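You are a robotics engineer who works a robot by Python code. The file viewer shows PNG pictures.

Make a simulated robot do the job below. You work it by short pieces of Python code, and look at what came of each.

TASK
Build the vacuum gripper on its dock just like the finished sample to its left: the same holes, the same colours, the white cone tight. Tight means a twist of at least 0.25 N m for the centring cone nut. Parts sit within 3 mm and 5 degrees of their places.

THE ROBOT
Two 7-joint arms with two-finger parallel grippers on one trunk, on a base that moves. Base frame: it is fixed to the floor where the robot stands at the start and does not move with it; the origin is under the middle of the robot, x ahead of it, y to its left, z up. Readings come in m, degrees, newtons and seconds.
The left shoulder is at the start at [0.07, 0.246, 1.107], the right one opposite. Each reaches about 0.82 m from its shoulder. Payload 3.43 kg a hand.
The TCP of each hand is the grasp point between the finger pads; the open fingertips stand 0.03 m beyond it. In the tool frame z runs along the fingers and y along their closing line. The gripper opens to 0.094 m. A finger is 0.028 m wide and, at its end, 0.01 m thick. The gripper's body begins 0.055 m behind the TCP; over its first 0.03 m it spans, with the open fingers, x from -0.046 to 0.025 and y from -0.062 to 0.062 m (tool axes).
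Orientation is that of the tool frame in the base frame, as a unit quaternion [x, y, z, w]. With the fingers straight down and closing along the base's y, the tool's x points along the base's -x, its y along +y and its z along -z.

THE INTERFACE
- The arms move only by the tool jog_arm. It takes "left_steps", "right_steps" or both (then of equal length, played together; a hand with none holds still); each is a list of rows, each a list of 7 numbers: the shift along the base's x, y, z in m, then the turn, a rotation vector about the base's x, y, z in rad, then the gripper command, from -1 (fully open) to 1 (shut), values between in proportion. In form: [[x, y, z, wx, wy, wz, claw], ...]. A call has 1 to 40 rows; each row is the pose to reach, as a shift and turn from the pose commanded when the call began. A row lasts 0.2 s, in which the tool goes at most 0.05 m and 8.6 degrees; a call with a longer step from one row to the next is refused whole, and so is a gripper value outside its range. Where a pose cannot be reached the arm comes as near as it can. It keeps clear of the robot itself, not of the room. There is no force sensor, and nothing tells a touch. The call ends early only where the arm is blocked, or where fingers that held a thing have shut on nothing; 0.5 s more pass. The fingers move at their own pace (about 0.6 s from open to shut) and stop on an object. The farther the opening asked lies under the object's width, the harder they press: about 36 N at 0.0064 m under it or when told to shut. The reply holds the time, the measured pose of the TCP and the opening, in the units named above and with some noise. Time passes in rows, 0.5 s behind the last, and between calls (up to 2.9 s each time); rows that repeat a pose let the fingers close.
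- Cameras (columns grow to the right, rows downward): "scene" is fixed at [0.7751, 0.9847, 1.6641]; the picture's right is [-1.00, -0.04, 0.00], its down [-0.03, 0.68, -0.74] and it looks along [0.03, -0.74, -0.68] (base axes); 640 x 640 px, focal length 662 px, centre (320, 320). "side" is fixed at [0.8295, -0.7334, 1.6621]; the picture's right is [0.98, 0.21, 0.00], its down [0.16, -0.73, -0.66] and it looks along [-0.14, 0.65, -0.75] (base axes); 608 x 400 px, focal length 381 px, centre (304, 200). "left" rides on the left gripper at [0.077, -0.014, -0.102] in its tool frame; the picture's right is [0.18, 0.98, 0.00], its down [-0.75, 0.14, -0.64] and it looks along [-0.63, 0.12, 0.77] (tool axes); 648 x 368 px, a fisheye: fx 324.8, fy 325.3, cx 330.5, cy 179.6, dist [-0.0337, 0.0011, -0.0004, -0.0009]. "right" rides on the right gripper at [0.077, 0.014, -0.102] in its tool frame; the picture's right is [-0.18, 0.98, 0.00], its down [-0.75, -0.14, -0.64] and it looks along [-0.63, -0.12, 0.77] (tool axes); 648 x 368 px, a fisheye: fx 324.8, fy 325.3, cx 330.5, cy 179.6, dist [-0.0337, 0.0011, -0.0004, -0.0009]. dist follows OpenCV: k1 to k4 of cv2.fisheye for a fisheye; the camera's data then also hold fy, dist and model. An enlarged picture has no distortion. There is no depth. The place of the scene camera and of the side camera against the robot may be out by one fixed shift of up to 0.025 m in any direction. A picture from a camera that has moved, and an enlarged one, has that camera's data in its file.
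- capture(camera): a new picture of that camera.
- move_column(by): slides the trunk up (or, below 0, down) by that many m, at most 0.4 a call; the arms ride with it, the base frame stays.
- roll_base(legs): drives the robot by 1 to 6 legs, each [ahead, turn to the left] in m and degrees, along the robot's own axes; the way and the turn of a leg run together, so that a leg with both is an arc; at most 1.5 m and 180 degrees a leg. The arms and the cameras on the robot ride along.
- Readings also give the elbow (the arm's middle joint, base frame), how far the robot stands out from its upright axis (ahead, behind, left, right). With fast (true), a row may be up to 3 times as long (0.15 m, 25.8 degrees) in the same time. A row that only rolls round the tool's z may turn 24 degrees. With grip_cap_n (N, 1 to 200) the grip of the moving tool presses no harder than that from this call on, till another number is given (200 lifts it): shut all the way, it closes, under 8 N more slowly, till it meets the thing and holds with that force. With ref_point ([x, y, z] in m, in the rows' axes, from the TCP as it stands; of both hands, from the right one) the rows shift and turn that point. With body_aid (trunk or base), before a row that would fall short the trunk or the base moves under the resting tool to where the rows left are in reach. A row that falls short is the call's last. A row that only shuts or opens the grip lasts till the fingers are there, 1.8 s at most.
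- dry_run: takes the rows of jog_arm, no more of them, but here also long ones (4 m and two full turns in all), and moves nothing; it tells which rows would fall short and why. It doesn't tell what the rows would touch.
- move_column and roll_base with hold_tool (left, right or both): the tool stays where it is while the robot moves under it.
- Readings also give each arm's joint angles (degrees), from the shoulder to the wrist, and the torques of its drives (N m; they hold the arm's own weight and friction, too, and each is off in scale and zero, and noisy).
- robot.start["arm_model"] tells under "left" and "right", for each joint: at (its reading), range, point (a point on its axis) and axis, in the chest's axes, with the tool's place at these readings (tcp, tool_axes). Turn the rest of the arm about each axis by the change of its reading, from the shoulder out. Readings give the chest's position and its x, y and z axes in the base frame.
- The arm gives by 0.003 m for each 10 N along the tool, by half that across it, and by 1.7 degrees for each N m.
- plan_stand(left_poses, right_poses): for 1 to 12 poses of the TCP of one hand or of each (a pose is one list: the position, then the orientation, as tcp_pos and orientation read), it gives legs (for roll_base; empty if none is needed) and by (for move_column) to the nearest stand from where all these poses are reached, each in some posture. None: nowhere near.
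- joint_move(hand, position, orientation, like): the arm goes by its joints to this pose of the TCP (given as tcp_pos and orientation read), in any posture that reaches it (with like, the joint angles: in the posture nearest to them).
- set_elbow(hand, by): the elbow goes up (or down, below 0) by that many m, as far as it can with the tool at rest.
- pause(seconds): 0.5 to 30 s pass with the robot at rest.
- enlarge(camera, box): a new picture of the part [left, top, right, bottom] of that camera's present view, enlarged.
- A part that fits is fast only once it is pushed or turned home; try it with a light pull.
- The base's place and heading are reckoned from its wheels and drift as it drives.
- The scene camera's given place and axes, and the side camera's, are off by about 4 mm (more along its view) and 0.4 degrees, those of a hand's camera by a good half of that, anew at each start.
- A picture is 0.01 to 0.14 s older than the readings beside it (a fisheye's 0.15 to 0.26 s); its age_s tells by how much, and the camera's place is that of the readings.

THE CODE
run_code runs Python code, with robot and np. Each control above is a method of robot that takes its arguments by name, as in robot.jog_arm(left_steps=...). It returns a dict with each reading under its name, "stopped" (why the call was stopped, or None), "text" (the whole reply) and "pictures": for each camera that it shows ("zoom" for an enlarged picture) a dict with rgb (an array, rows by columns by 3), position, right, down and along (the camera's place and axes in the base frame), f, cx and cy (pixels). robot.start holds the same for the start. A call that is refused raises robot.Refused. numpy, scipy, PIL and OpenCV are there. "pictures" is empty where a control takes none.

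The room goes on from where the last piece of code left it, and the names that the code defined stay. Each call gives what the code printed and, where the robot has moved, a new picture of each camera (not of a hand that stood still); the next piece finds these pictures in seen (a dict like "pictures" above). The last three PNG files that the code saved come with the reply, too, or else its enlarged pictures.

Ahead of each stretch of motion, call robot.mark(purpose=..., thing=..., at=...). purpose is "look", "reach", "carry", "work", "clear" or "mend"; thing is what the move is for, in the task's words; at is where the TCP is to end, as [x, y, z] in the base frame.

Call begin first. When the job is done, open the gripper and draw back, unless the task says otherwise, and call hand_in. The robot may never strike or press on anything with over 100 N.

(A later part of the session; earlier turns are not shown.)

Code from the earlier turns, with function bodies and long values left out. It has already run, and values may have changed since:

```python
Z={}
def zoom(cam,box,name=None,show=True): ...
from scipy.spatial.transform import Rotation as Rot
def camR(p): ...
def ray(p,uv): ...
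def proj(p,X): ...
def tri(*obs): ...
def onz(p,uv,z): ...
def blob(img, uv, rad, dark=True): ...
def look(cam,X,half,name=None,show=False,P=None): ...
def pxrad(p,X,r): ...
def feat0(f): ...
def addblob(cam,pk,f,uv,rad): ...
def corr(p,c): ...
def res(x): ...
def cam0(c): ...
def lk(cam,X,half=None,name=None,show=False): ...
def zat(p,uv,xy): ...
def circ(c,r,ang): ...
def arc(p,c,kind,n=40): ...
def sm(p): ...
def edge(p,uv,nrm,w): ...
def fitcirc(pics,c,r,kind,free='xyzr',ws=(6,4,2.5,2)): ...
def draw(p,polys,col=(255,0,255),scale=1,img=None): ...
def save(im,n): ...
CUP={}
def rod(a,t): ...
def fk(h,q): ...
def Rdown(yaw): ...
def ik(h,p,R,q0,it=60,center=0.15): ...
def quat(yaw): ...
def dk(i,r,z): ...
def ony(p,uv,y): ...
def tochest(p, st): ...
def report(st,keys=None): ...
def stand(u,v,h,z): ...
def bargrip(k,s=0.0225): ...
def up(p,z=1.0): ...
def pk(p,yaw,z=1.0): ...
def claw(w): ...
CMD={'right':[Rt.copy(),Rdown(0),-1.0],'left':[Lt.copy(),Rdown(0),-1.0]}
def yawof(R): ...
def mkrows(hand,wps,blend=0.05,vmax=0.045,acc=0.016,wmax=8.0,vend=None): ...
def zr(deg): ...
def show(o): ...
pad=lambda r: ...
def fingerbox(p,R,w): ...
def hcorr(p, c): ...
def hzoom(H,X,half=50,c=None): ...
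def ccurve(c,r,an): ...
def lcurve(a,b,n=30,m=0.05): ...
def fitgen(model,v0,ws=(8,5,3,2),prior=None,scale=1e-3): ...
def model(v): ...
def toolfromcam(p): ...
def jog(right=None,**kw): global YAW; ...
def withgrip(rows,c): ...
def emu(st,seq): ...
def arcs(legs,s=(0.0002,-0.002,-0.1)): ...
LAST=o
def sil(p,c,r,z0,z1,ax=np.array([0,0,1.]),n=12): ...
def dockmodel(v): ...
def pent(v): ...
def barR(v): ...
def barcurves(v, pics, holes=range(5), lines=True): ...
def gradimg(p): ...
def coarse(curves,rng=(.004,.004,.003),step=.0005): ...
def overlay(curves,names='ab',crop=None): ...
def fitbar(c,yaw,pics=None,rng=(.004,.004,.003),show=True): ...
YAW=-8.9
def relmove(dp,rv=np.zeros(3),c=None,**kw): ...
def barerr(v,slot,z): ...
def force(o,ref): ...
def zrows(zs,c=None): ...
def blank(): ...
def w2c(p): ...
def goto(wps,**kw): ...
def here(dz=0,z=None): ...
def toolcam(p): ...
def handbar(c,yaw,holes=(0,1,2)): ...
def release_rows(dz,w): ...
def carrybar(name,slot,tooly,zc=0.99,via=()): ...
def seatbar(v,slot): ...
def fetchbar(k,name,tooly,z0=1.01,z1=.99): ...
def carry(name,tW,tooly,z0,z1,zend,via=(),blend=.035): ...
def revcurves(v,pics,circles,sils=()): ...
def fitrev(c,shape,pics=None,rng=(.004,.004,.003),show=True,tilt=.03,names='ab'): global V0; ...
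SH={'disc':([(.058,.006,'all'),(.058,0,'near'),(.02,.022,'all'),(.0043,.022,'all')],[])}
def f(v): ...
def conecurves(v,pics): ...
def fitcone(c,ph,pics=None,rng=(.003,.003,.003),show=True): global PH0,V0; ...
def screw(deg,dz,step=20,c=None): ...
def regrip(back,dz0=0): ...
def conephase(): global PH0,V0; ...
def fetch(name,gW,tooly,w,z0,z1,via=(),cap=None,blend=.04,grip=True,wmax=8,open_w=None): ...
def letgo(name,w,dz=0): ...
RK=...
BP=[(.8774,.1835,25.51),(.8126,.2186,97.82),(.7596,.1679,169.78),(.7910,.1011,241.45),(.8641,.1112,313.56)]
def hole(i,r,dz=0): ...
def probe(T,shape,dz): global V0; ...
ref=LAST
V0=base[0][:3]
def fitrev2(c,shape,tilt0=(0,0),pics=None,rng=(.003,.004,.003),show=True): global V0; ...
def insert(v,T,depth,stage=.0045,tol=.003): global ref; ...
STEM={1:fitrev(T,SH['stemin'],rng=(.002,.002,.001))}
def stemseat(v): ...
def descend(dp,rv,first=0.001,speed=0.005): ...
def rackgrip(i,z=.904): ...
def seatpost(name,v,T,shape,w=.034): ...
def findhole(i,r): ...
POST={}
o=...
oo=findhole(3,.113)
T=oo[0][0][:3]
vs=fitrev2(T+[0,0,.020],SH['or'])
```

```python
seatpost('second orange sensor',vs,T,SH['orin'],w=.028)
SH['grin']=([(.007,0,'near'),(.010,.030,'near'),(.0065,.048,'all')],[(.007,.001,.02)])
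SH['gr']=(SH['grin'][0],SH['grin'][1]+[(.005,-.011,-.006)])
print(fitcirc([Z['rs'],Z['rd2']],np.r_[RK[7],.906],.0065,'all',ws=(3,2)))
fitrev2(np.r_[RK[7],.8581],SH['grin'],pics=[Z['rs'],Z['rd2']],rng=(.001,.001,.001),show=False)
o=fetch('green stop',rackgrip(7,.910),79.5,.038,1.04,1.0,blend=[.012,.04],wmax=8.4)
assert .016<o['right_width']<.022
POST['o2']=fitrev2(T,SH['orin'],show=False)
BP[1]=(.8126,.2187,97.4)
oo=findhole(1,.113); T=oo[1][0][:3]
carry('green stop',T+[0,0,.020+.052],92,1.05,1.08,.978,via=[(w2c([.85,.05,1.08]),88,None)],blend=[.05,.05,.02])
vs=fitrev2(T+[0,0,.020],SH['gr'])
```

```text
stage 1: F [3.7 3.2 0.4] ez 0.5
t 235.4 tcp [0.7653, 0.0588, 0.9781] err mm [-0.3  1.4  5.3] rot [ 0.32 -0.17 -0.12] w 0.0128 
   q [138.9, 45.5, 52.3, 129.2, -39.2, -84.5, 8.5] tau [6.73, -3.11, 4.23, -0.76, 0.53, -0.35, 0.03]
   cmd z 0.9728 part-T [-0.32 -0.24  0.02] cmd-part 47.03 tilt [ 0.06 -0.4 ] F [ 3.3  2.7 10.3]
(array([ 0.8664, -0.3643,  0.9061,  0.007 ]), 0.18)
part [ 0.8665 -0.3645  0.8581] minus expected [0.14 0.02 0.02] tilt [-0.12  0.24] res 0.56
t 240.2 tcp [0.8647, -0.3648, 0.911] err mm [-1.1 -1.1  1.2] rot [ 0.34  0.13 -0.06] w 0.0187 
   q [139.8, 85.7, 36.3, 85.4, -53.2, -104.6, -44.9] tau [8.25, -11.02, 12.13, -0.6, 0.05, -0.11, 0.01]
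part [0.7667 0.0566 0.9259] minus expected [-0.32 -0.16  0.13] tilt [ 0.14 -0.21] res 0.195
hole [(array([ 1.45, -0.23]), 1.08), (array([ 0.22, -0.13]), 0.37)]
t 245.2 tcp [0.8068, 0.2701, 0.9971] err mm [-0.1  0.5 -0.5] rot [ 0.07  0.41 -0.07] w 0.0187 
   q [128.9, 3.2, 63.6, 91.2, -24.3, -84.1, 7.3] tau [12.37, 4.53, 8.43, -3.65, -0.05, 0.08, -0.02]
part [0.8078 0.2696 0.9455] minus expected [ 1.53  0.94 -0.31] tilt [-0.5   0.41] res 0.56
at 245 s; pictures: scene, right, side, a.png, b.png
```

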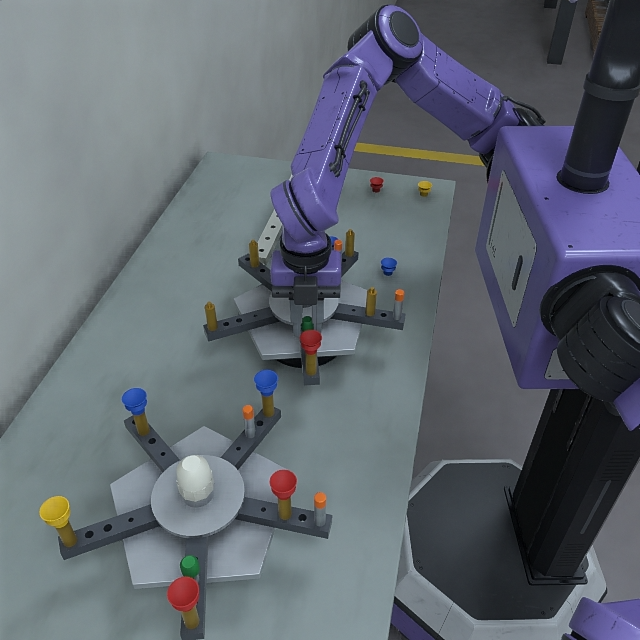

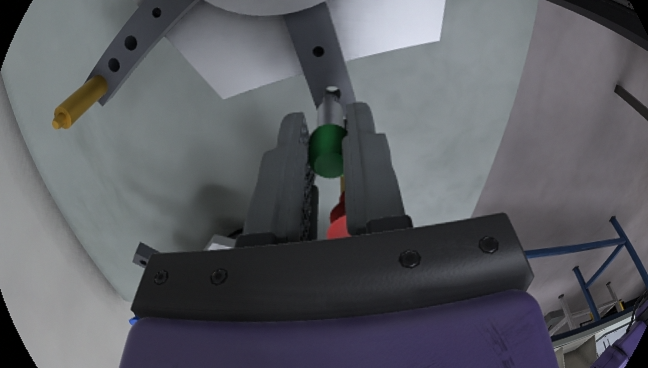

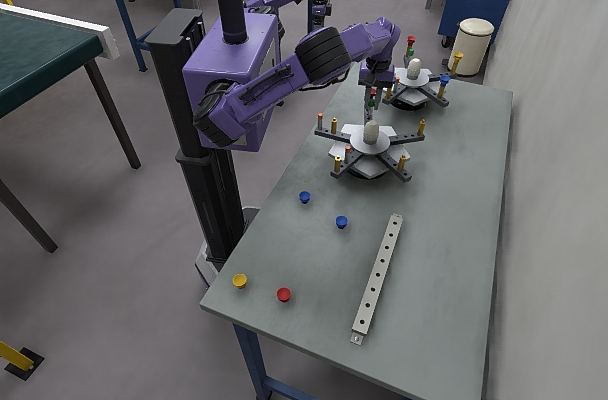

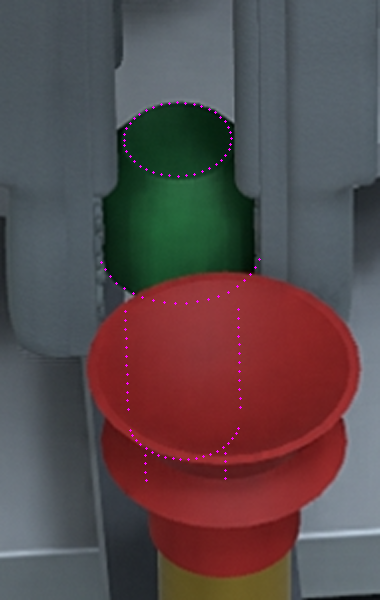

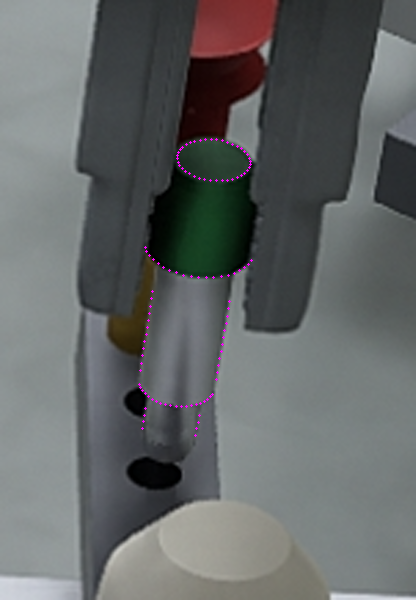

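```python
SH['grin']=([(.007,0,'near'),(.010,.030,'near'),(.007,.048,'all')],[(.007,.001,.02)])
SH['gr']=(SH['grin'][0],SH['grin'][1]+[(.005,-.011,-.006)])
pp=fitrev.pics
mdl=lambda y:revcurves(y,pp[:1],[(.007,.048,'all')])+revcurves(y,pp[1:],*SH['gr'])
vs,e=fitgen(mdl,np.r_[vs[:3],0,0],ws=(3,2,2),prior=np.array([.01,.01,.01,.02,.02])); print((vs[:3]-T)*1000,np.degrees(vs[3:]),e)
seatpost('green stop',vs,T,SH['grin'],w=.036)
overlay(revcurves(probe.last[0],probe.last[1],*probe.last[2]))
def dry(seq,dz=0):
    rows=[[*map(float,w2c(p)-[0,0,dz]-CMD['right'][0]),0,0,float(np.radians(y-YAW)),0] for p,y in seq]
    return robot.dry_run(right_steps=rows)['text']
cg=lambda k:np.r_[CUP[k][:2],.8775]
s0=[(up(T,1.055),92)]
print('b1',dry(s0+pk(cg('b1'),88,1.03)+pk(STEM[4][:3]+[0,0,.083],88,1.05)))
print('r1',dry(s0+[([.85,0,1.05],88)]+pk(cg('r1'),88,.95)+[([.79,-.1,1.03],88),([.76,.03,1.055],88)]+pk(STEM[2][:3]+[0,0,.083],88,1.055)))
```

```text
[ 1.5394  1.4606 19.5222] [0.0091 0.1812] [(38, 0.33), (20, 0.29), (20, 0.09), (40, 0.24), (12, 0.08), (12, 0.25), (4, 0.37), (4, 0.43)]
stage 1: F [ 0.4 -1.4 13.4] ez 5.7
Traceback (most recent call last):
  File "code77", line 7, in <module>
    seatpost('green stop',vs,T,SH['grin'],w=.036)
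    ~~~~~~~~^^^^^^^^^^^^^^^^^^^^^^^^^^^^^^^^^^^^^
  File "code70", line 3, in seatpost
    assert insert(v,T,.014)
           ~~~~~~^^^^^^^^^^
AssertionError
at 246 s; pictures: scene, right, side
```

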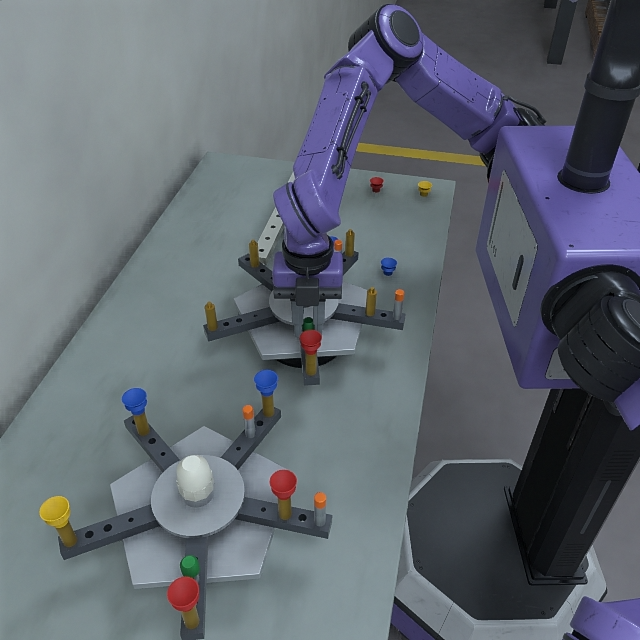

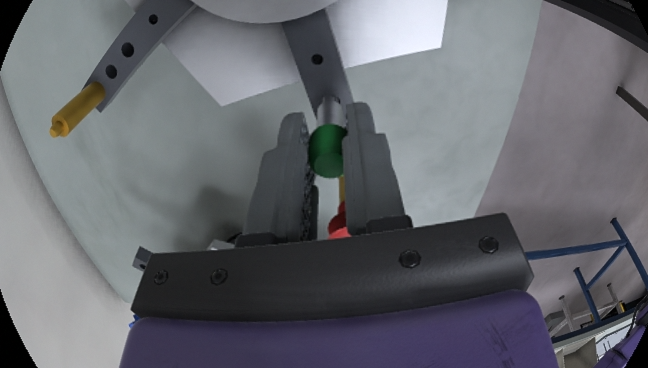

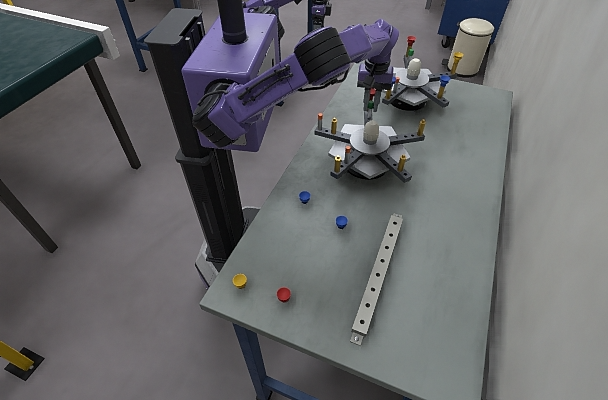

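```python
def fitgreen(dz,shape='gr'):
    global V0,pp
    V0=T+[0,0,dz]; pp=[lk(k,T+[0,0,.03]) for k in('scene','side')]
    mdl=lambda y:revcurves(y,pp[:1],[(.007,.048,'all')])+revcurves(y,pp[1:],*SH[shape])
    v=np.r_[V0,0,0]; v[:3]+=coarse(mdl(v),(.003,.003,.003))
    v,e=fitgen(mdl,v,ws=(4,3,2,2),prior=np.array([.01,.01,.01,.05,.05])); print((v[:3]-T)*1000,np.degrees(v[3:]),e); overlay(mdl(v)); return v
vs=fitgreen(.014); show(LAST)
zoom('right',[280,50,380,150],'c')
```

```text
[ 0.4767 -1.2524 14.8436] [ 0.2332 -0.314 ] [(38, 0.32), (20, 0.25), (20, 0.07), (40, 0.26), (12, 0.52), (12, 0.3), (4, 0.23), (4, 2.23)]
t 246.4 tcp [0.8041, 0.2676, 0.9933] err mm [-1.3 -0.6  5.7] rot [ 0.16 -0.16 -0.07] w 0.0187 
   q [128.9, 3.5, 63.1, 92.3, -25.4, -82.8, 7.3] tau [8.45, 1.11, 4.45, -1.22, 0.36, 0.34, 0.02]
at 246 s; pictures: a.png, b.png, c.png
```

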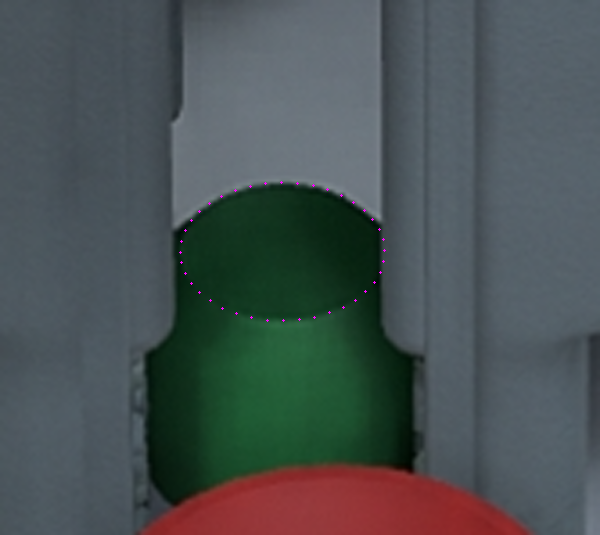

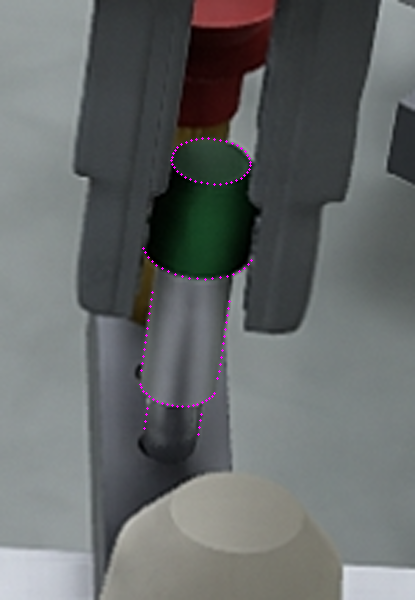

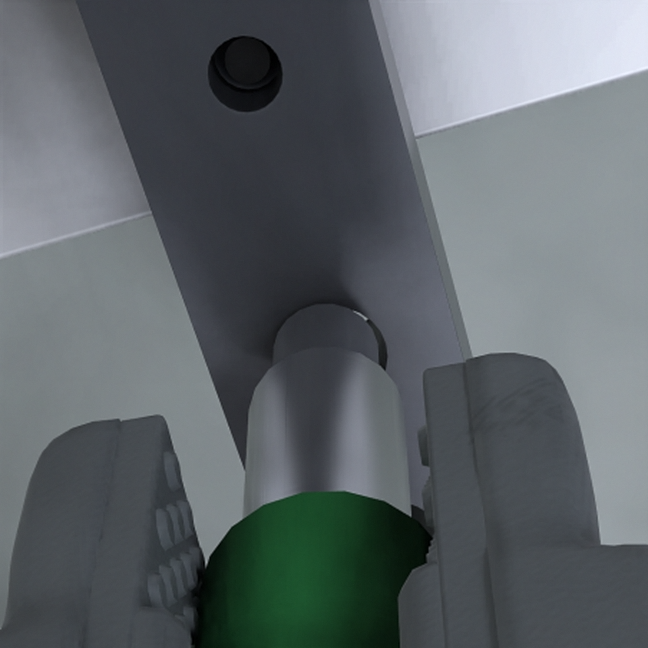

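```python
robot.mark(purpose='mend',thing='green stop',at=here(-.0095).tolist())
def retry(dx,dy,up_=5.5):
    r=zrows([up_,up_,up_/2,0]); r[1:,0]=dx; r[1:,1]=dy; r[0,:2]=r[1,:2]/2
    o=jog(r); F=force(o,ref); ez=o['right_tcp_pos'][2]-CMD['right'][0][2]; print(F,ez); return F[2]<7 and ez<.003
if retry(-.0004,.0009):
    robot.mark(purpose='work',thing='green stop',at=here(-.0095).tolist())
    o=jog(zrows([-5,-10,-13.5])); print(force(o,ref)); vs=fitgreen(0,'grin')
else: vs=fitgreen(.014)
```

```text
t 247.6 tcp [0.805, 0.2692, 0.9885] err mm [0.  0.1 0.9] rot [0.07 0.41 0.09] w 0.0187 
   q [128.6, 3.1, 62.9, 92.3, -25.4, -82.3, 7.2] tau [12.02, 3.52, 8.74, -3.53, 0.11, 0.25, 0.0]
[ 0.5148 -1.1649  0.6673] 0.0009343383375439718
t 248.7 tcp [0.8038, 0.2698, 0.9786] err mm [-1.2  0.7  4.5] rot [ 0.32  0.01 -0.07] w 0.0187 
   q [128.1, 2.9, 62.1, 93.0, -27.0, -80.4, 7.0] tau [9.4, 2.31, 5.39, -1.24, 0.34, 0.01, -0.02]
[1.6567 0.6942 9.6217]
[-0.2694  0.4955 -0.0479] [ 0.7325 -0.397 ] [(40, 0.78), (20, 0.29), (20, 0.1), (40, 0.15), (12, 0.16), (12, 0.35)]
at 249 s; pictures: scene, right, side, a.png, b.png
```

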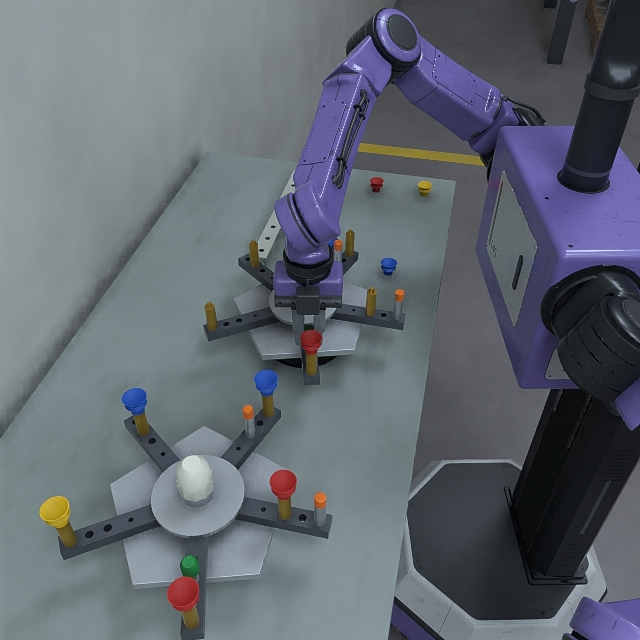

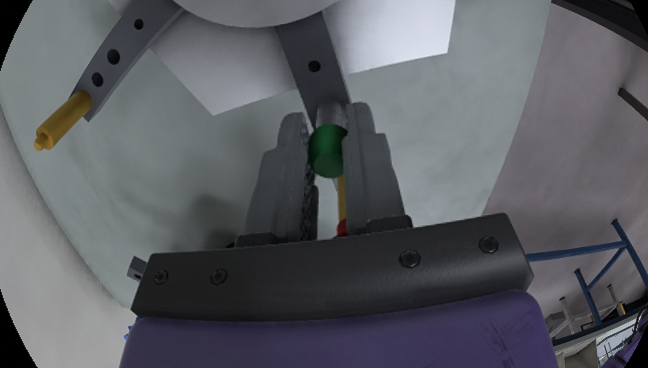

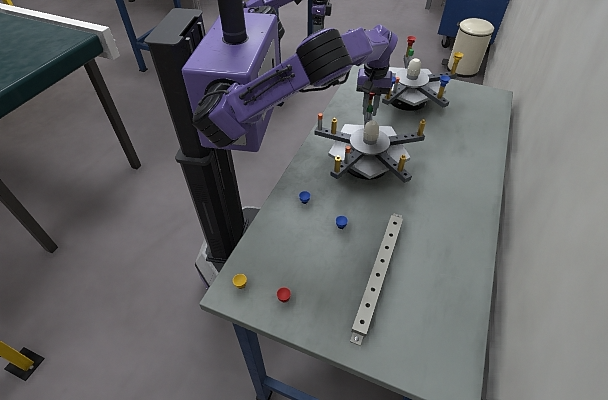

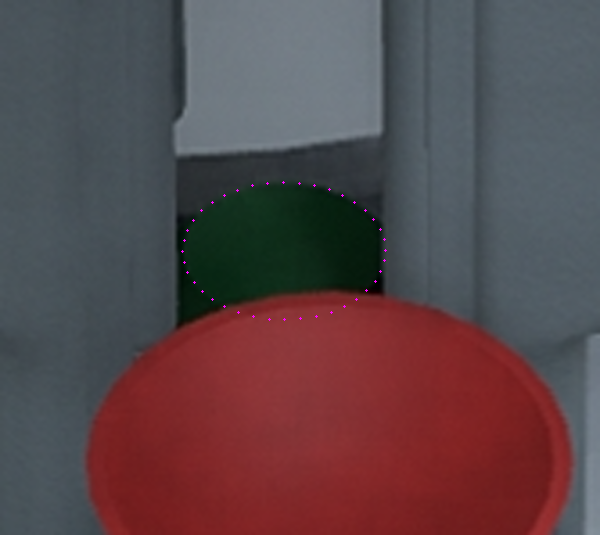

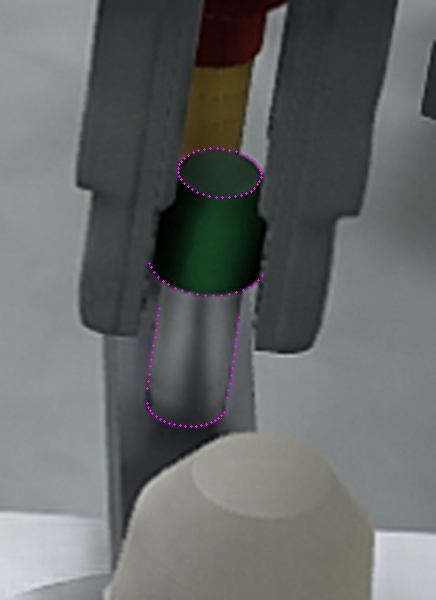

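```python
letgo('green stop',.04,dz=.0035); TG=T.copy()
def dry(seq,dz=0):
    rows=[[*map(float,w2c(p)-[0,0,dz]-CMD['right'][0]),0,0,float(np.radians(y-YAW)),0] for p,y in seq]
    return robot.dry_run(right_steps=rows)['text']
cg=lambda k:np.r_[CUP[k][:2],.8775]
s0=[(up(T,1.055),92)]
print('b1',dry(s0+pk(cg('b1'),88,1.03)+pk(STEM[4][:3]+[0,0,.083],88,1.05)))
print('r1',dry(s0+[([.85,0,1.05],88)]+pk(cg('r1'),88,.95)+[([.79,-.1,1.03],88),([.76,.03,1.055],88)]+pk(STEM[2][:3]+[0,0,.083],88,1.055)))
for dz in (0,.14):
    print('y',dz,dry(s0+[([.80,-.05,1.05],88),([.72,-.28,.97],70)]+pk(cg('y'),60,.93)+[([.72,-.26,.97],70)]+pk(STEM[0][:3]+[0,0,.083],85,1.055),dz))
for dz in (.1,.14):
    print('b2',dz,dry(s0+[([.78,-.05,1.04],88),([.71,-.05,.93],88)]+pk(cg('b2'),88,.915)+[([.71,-.05,.93],88),([.77,-.05,1.02],88)]+pk(STEM[3][:3]+[0,0,.083],88,1.04),dz))
print(LAST['text'])
```

```text
b1 every row is in reach
r1 every row is in reach
y 0 right hand would fall short: row 4, 5, 6 (row 4: joint 2 at its end (1 is at the shoulder); short by 0.009 m and 1.0 degrees; another posture of the arm reaches the last pose; with body_aid the robot looks for a place from which the rows are in reach)
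y 0.14 every row is in reach
b2 0.1 right hand would fall short: row 4, 5, 6 (row 4: joint 4 at its end (1 is at the shoulder); short by 0.042 m and 0.0 degrees; another posture of the arm reaches the last pose; with body_aid the robot looks for a place from which the rows are in reach)
b2 0.14 right hand would fall short: row 4, 6 (row 4: joint 4 at its end (1 is at the shoulder); short by 0.013 m and 0.0 degrees; another posture of the arm reaches the last pose; with body_aid the robot looks for a place from which the rows are in reach)
time_s: 249.5
left_tcp_pos: [0.5459, 0.7934, 0.9493]
left_orientation: [-0.032, 0.999, 0.0, 0.001]
left_width: 0.094
left_joint angles: [114.3, 133.7, 86.0, 116.9, -44.0, -141.5, 37.3]
left_joint torques: [-1.23, -4.85, 7.12, 1.38, -0.02, 0.05, -0.03]
left_elbow: [0.2629, 0.6512, 1.0318]
right_tcp_pos: [0.8034, 0.2689, 0.9791]
right_orientation: [0.718, -0.696, 0.0, 0.0]
right_width: 0.0405
right_joint angles: [128.1, 2.8, 62.1, 93.0, -26.8, -80.4, 6.9]
right_joint torques: [13.04, 4.1, 8.69, -3.77, 0.06, -0.13, 0.0]
right_elbow: [0.7039, -0.0339, 1.2771]
right joints allow a turn about the tool's z of: [120.0, -230.0]
trunk travel left (down, up): [-0.687, 0.153]
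robot x, y, heading: [0.3841, 0.1825, 3.5]
stands out: [0.479, 0.272, 0.663, 0.314]
chest position: [0.3832, 0.1805, 1.1074]
chest axes: [[0.998, 0.0632, 0.0001], [-0.0632, 0.998, -0.0002], [-0.0001, 0.0002, 1.0]]
at 249 s; pictures: scene, right, side
```

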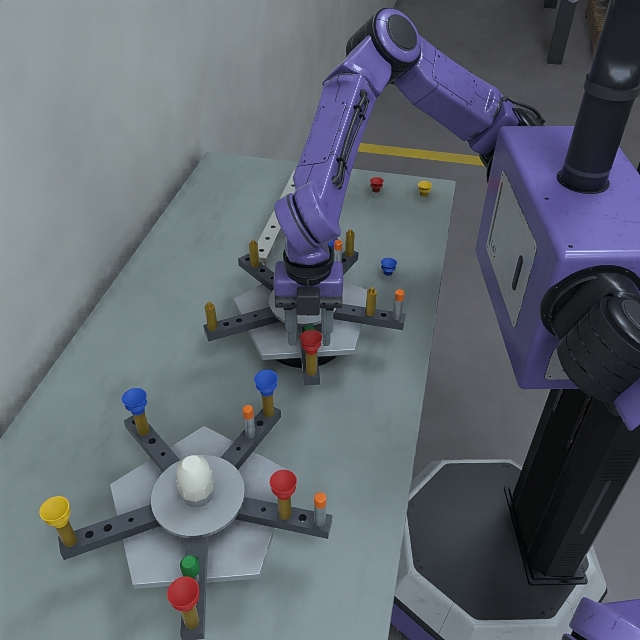

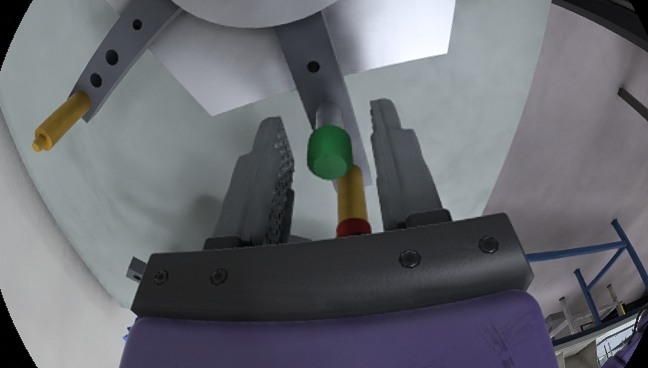

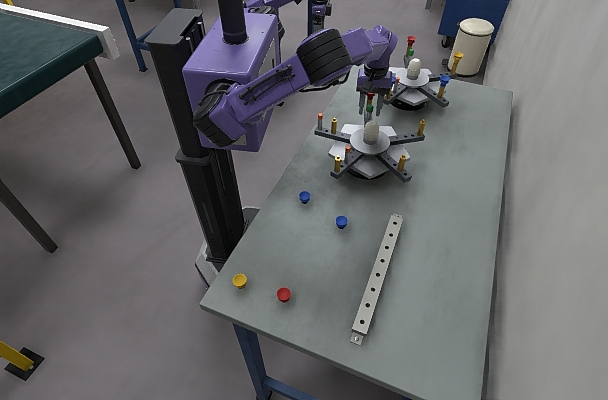

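```python
o=fetch('first blue cup',cg('b1')+[.0005,0,0],88,.048,1.055,1.035,blend=[.012,.04],wmax=8.4)
assert .027<o['right_width']<.033
POST['g']=fitrev2(TG,SH['grin'],rng=(.001,.001,.001),show=False)
def remeasure(i):
    global V0
    V0=STEM[i][:3]; p=[lk('scene',V0+[0,0,.02])]
    v=np.r_[V0,0,0]; v[:3]+=coarse(revcurves(v,p,*SH['stemin']),(.002,.002,0),.0003)
    v,e=fitgen(lambda y:revcurves(y,p,*SH['stemin']),v,ws=(3,2,2),prior=np.array([.01,.01,1e-6,1e-4,.02])); print('stem moved',((v[:3]-V0)*1000).round(2),np.degrees(v[3:]).round(2)); return v
TC=stemseat(remeasure(4))
carry('first blue cup',TC+[0,0,.012+.038],88,1.02,1.045,1.009,blend=[.04,.02])
vc=fitrev2(TC+[0,0,.012],SH['cup'])
```

```text
t 253.5 tcp [0.7801, -0.1009, 0.8775] err mm [-1.4  0.8  0.2] rot [0.   0.16 0.21] w 0.0295 
   q [134.8, 79.8, 36.0, 131.0, -62.9, -93.3, -8.7] tau [7.85, -5.09, 10.04, 0.07, -0.07, 0.08, 0.0]
part [0.8055 0.2692 0.9258] minus expected [-0.77  0.52 -0.03] tilt [0.68 0.28] res 0.8200000000000001
stem moved [ 0.04 -0.04 -0.  ] [-0.   -0.05]
t 256.2 tcp [0.913, 0.059, 1.0225] err mm [-1.  -0.1  1.6] rot [0.17 0.16 0.04] w 0.0297 
   q [130.0, 32.7, 55.0, 93.6, -28.6, -94.7, -8.6] tau [13.49, -0.39, 9.76, -3.16, -0.08, 0.03, -0.02]
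part [0.9136 0.0571 0.9844] minus expected [-0.43 -1.33  1.33] tilt [0.17 1.4 ] res 0.155
at 256 s; pictures: scene, right, side, a.png, b.png
```

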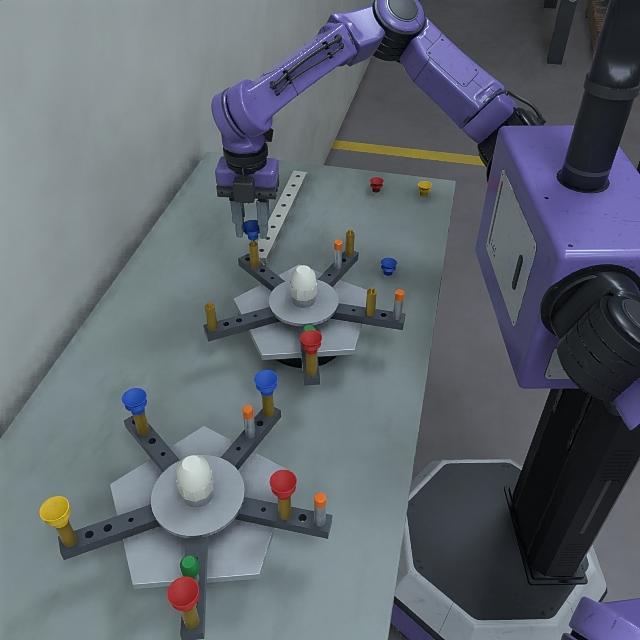

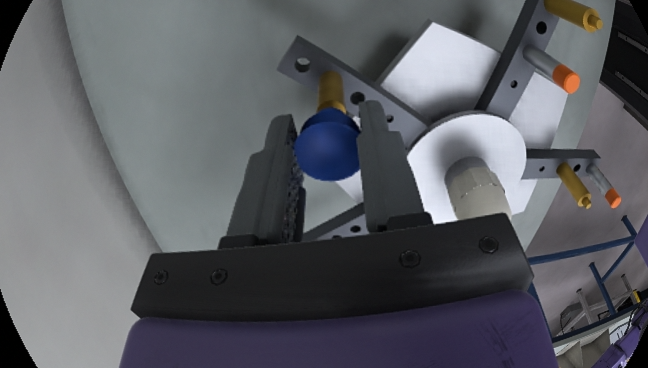

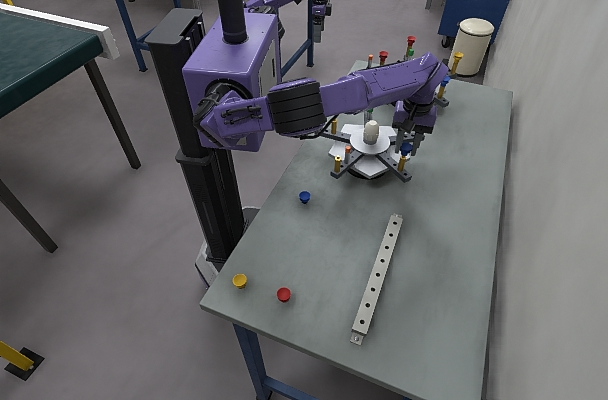

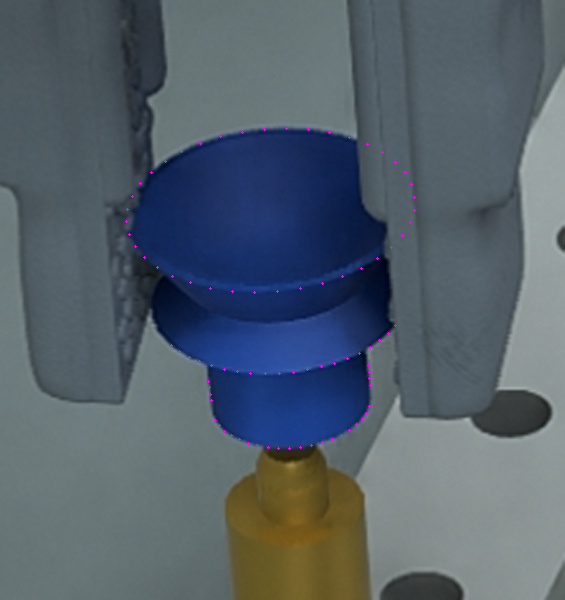

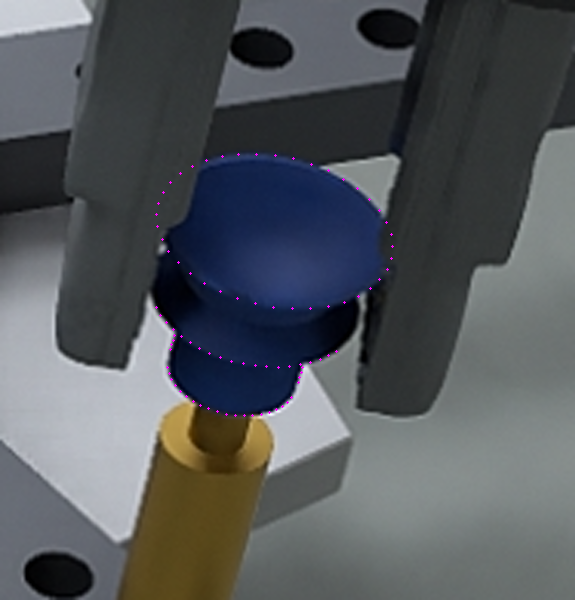

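```python
SH['stemmid']=([(.008,0,'near')],[(.008,.001,.036)])
def cupin(v,TC,stage=.0035,side=0):
    global ref
    ref=LAST
    rv=np.array([-v[3],-v[4],0]); rv[np.abs(rv)<np.radians(.5)]=0; arm=np.array([0,0,.038])
    dp=TC+[0,0,stage]-v[:3]+Rot.from_rotvec(rv).apply(arm)-arm; assert np.linalg.norm(dp[:2])<.006 and np.abs(rv).max()<.08
    rows=descend(dp,rv,first=.0015,speed=.0035); rows[-1,0]+=side
    o=jog(rows,quiet=True); F=force(o,ref); ez=o['right_tcp_pos'][2]-CMD['right'][0][2]
    print('stage 1: F',F.round(1),'ez %.1f'%(ez*1000))
    v=probe(TC,SH['cup'],.0055)
    return v[2]-TC[2]<.006,v
ok,v=cupin(vc,TC,side=.0006)
fitrev2(STEM[4][:3],SH['stemmid'],pics=probe.last[1],rng=(.001,.001,.001))
```

```text
stage 1: F [ 1.   0.7 -1.5] ez 1.6
   cmd z 1.0111 part-T [ 0.13 -0.85  2.6 ] cmd-part 37.36 tilt [0.06 0.  ] F [ 1.   0.7 -1.5]
part [0.914  0.0582 0.9262] minus expected [-0.   -0.29  0.13] tilt [-1.7  -0.02] res 0.19
at 258 s; pictures: scene, right, side, a.png, b.png
```

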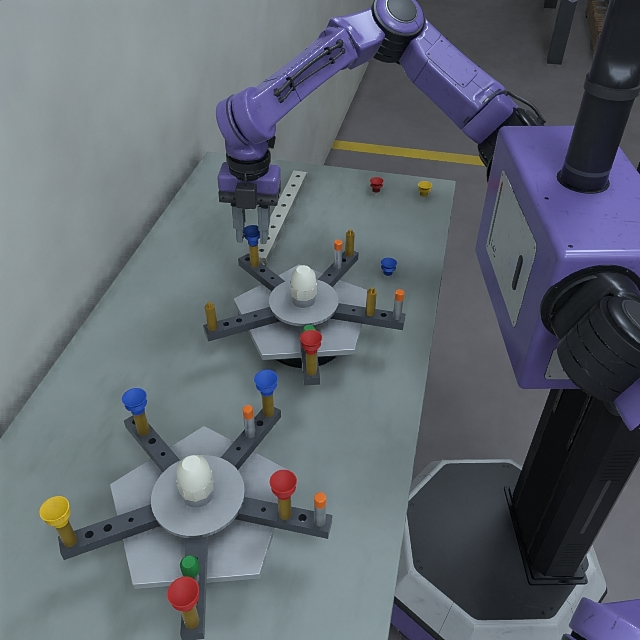

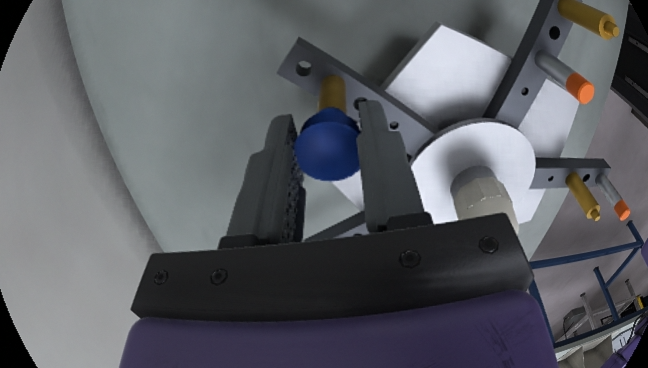

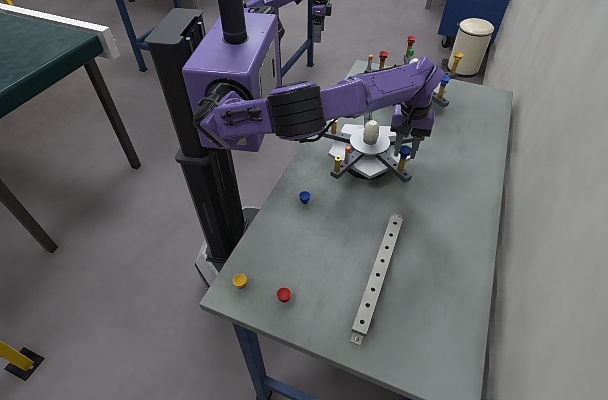

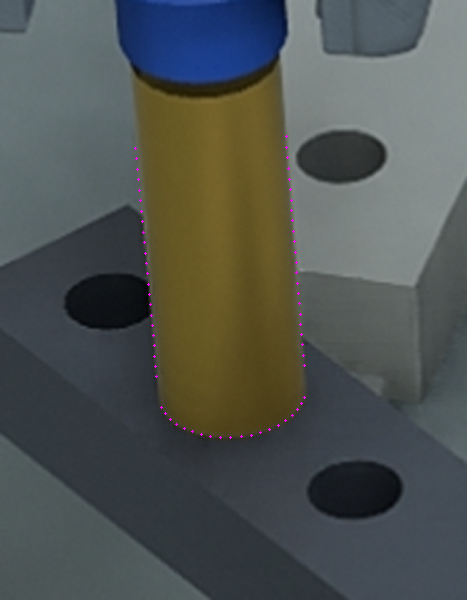

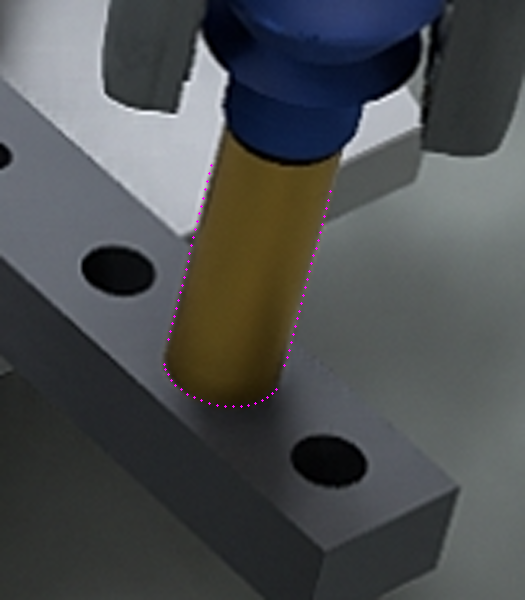

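```python
keep=probe.last[1]
V0=STEM[4][:3]
for w in ((2,1.5,1.5),):
    vv,e=fitgen(lambda y:revcurves(y,keep,[(.008,0,'near'),(.008,.045,(-55,55))],[(.008,.001,.036)]),np.r_[V0,0,0],ws=w); print((vv[:3]-V0)*1000,np.degrees(vv[3:]),e)
robot.mark(purpose='work',thing='first blue cup',at=here(-.003).tolist())
def presscup(v,TC,i,pull=.0022):
    r=zrows([-3,-6,-8.5]); r[:,:2]=(TC-v[:3])[:2]*0.6
    o=jog(r); v=probe(TC,SH['cup'],0); assert abs(v[2]-TC[2])<.0006
    s0=fitrev(STEM[i][:3],SH['stemlow'],probe.last[1],rng=(.0015,.0015,.001),show=False)
    o=jog(zrows([4,5+pull*1000])); v=probe(TC,SH['cup'],.001)
    s1=fitrev(STEM[i][:3]+[0,0,.001],SH['stemlow'],probe.last[1],rng=(.0015,.0015,.002),show=False)
    print('cup rose %.2f, stem rose %.2f'%((v[2]-TC[2])*1000,(s1[2]-STEM[i][2])*1000))
    overlay(revcurves(v,probe.last[1],*SH['cup'])+revcurves(s1,probe.last[1],*SH['stemlow']))
    return v,s1
v,s1=presscup(v,TC,4)
```

```text
[-0.0333  0.0453  0.1366] [0.6284 0.1484] [(20, 0.06), (20, 0.11), (23, 0.41), (23, 0.28), (20, 0.16), (20, 0.06), (23, 0.96), (23, 0.1)]
t 258.4 tcp [0.9128, 0.0615, 1.0087] err mm [-1.2  0.6  6.1] rot [0.05 0.02 0.21] w 0.0297 
   q [128.7, 33.4, 55.3, 95.6, -32.8, -91.8, -7.9] tau [9.88, -1.38, 6.32, -1.17, 0.21, 0.45, 0.01]
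   cmd z 1.0026 part-T [0.01 0.16 0.03] cmd-part 31.43 tilt [ 0.04 -0.21] F [-0.6 -2.2 11. ]
part [0.9141 0.0584 0.9261] minus expected [ 0.16 -0.01 -0.01] tilt [-1.08 -0.24] res 0.095
t 259.0 tcp [0.9129, 0.0605, 1.0093] err mm [-1.1 -0.4 -0.5] rot [-0.02  0.27  0.2 ] w 0.0297 
   q [128.9, 33.2, 55.2, 95.2, -32.1, -92.2, -8.1] tau [15.17, -1.11, 10.79, -3.69, -0.2, 0.03, -0.02]
   cmd z 1.0098 part-T [0.38 0.31 0.08] cmd-part 38.58 tilt [-0.03  0.09] F [-0.4 -0.1 -3.1]
part [0.9143 0.0585 0.9261] minus expected [ 0.33  0.08 -1.01] tilt [-1.31 -0.  ] res 0.15
cup rose 0.08, stem rose -0.01
at 259 s; pictures: scene, side, a.png, b.png
```

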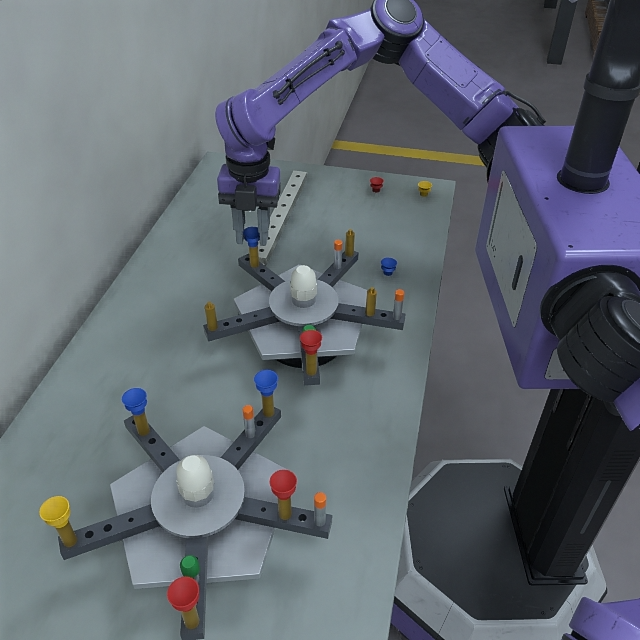

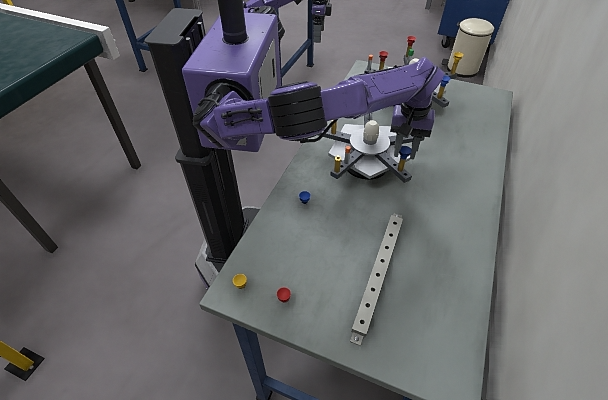

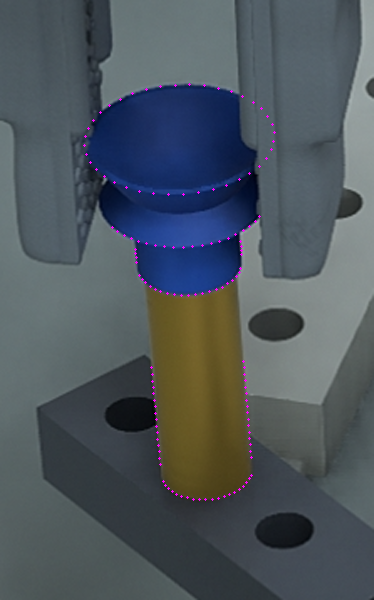

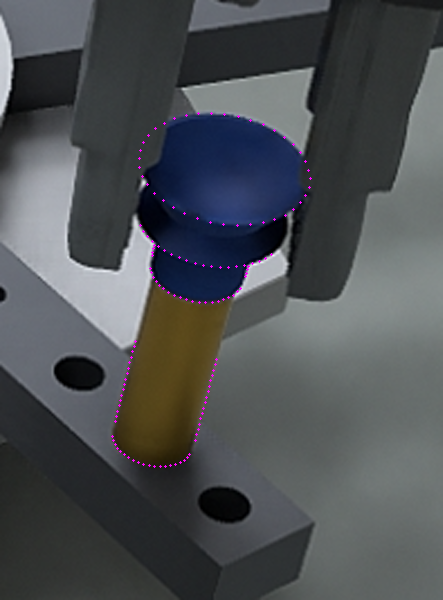

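```python
def pullcheck(TC,i,zs):
    o=jog(zrows(zs)); v=probe(TC,SH['cup'],.001)
    s1=fitrev(STEM[i][:3]+[0,0,.001],SH['stemlow'],probe.last[1],rng=(.0015,.0015,.002),show=False)
    a,b=(v[2]-TC[2])*1000,(s1[2]-STEM[i][2])*1000
    print('cup rose %.2f, stem rose %.2f'%(a,b))
    overlay(revcurves(v,probe.last[1],*SH['cup'])+revcurves(s1,probe.last[1],*SH['stemlow']))
    return a,b
a,b=pullcheck(TC,4,[1.5])
assert b>.6 and abs(a-b)<.35
def setback(name,a):
    robot.mark(purpose='clear',thing=name,at=here(.05).tolist())
    jog(release_rows(-a/1000-.0015,.048),quiet=True)
setback('first blue cup',a); TC4=TC
o=fetch('second red cup',cg('r1')+[.0005,0,0],88,.048,1.05,.96,via=[(w2c([.86,-.06,1.05]),88,None)],blend=[.012,.05,.04],wmax=8.4)
assert .027<o['right_width']<.033
fitrev2(TC4,SH['cup'],show=False)
STEM[2]=fitrev2(STEM[2][:3],SH['stemin'],rng=(.002,.002,.0005),show=False)
TC=stemseat(STEM[2])
```

```text
t 259.5 tcp [0.9135, 0.0606, 1.0122] err mm [-0.5 -0.3  0.9] rot [-0.1   0.35  0.2 ] w 0.0297 
   q [129.1, 33.0, 55.2, 95.2, -31.8, -92.4, -7.9] tau [15.01, -1.29, 11.16, -3.4, 0.04, 0.28, 0.04]
   cmd z 1.0113 part-T [0.36 0.6  2.05] cmd-part 38.11 tilt [-0.22  0.09] F [-0.1 -1.6 -2.8]
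part [0.9142 0.0589 0.9281] minus expected [0.22 0.42 0.99] tilt [-0.9   0.18] res 0.135
cup rose 2.05, stem rose 1.99
t 264.3 tcp [0.6835, -0.3392, 0.8773] err mm [-0.5 -0.9  0. ] rot [0.25 0.24 0.04] w 0.0295 
   q [129.3, 131.5, 61.6, 122.4, -59.8, -134.2, -39.7] tau [1.13, -6.97, 10.01, 2.13, -0.04, -0.04, 0.02]
part [0.9137 0.0587 0.9713] minus expected [-0.28  0.32  0.16] tilt [ 0.02 -0.05] res 0.12
part [0.7102 0.1772 0.9258] minus expected [ 0.04  0.3  -0.01] tilt [ 0.12 -0.23] res 0.3
at 264 s; pictures: scene, right, side, a.png, b.png
```

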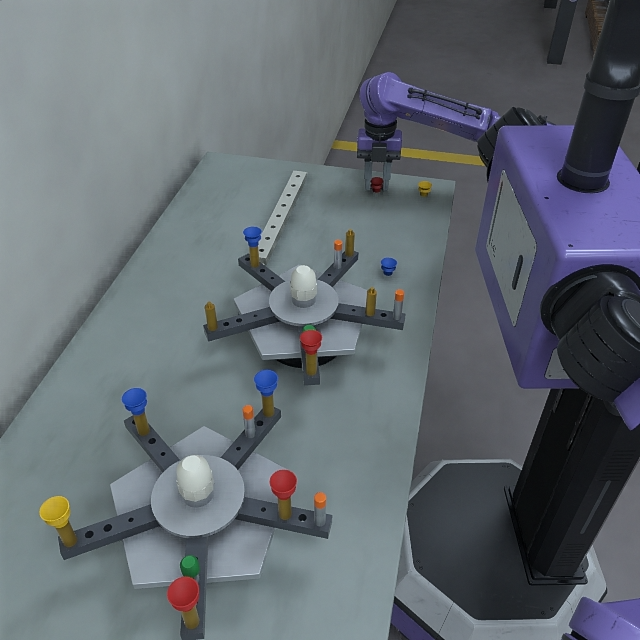

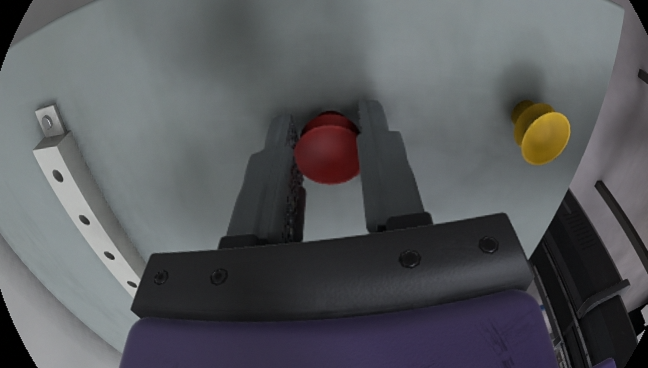

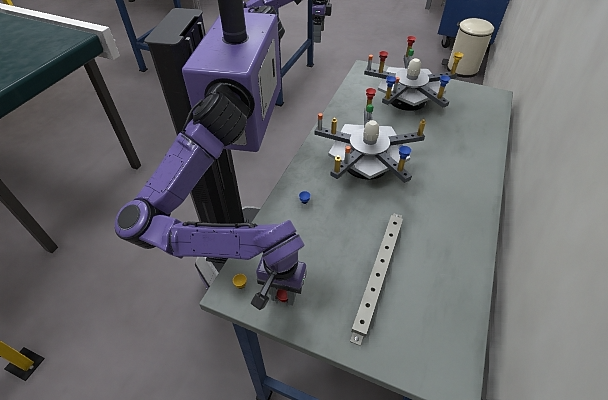

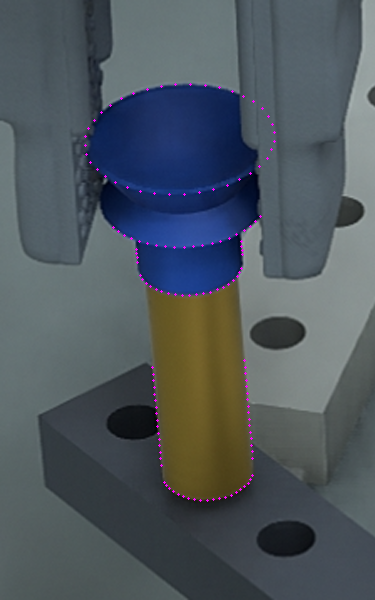

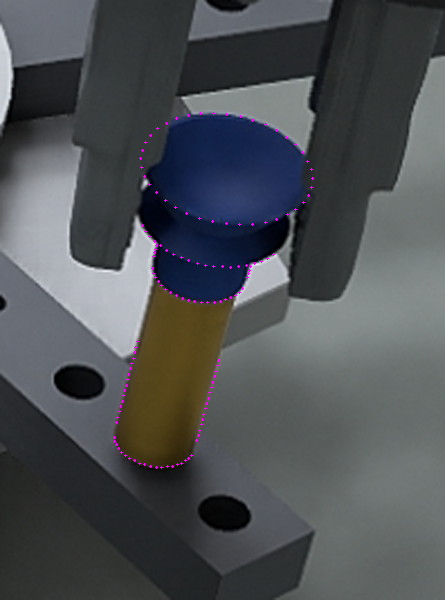

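```python
carry('second red cup',TC+[0,0,.012+.038],85,.94,1.05,1.009,via=[(w2c([.775,-.08,1.05]),87,None)],blend=[.04,.07,.02])
vc=fitrev2(TC+[0,0,.012],SH['cup'])
```

```text
t 268.2 tcp [0.7091, 0.1781, 1.0212] err mm [-1.3 -0.2  0.6] rot [0.01 0.32 0.37] w 0.0294 
   q [113.4, 28.7, 88.9, 122.5, -33.4, -106.1, 45.1] tau [10.42, 1.31, 9.88, -2.06, -0.06, 0.04, -0.02]
part [0.7107 0.1778 0.9853] minus expected [0.61 0.69 2.47] tilt [0.06 0.83] res 0.745
at 268 s; pictures: scene, right, side, a.png, b.png
```

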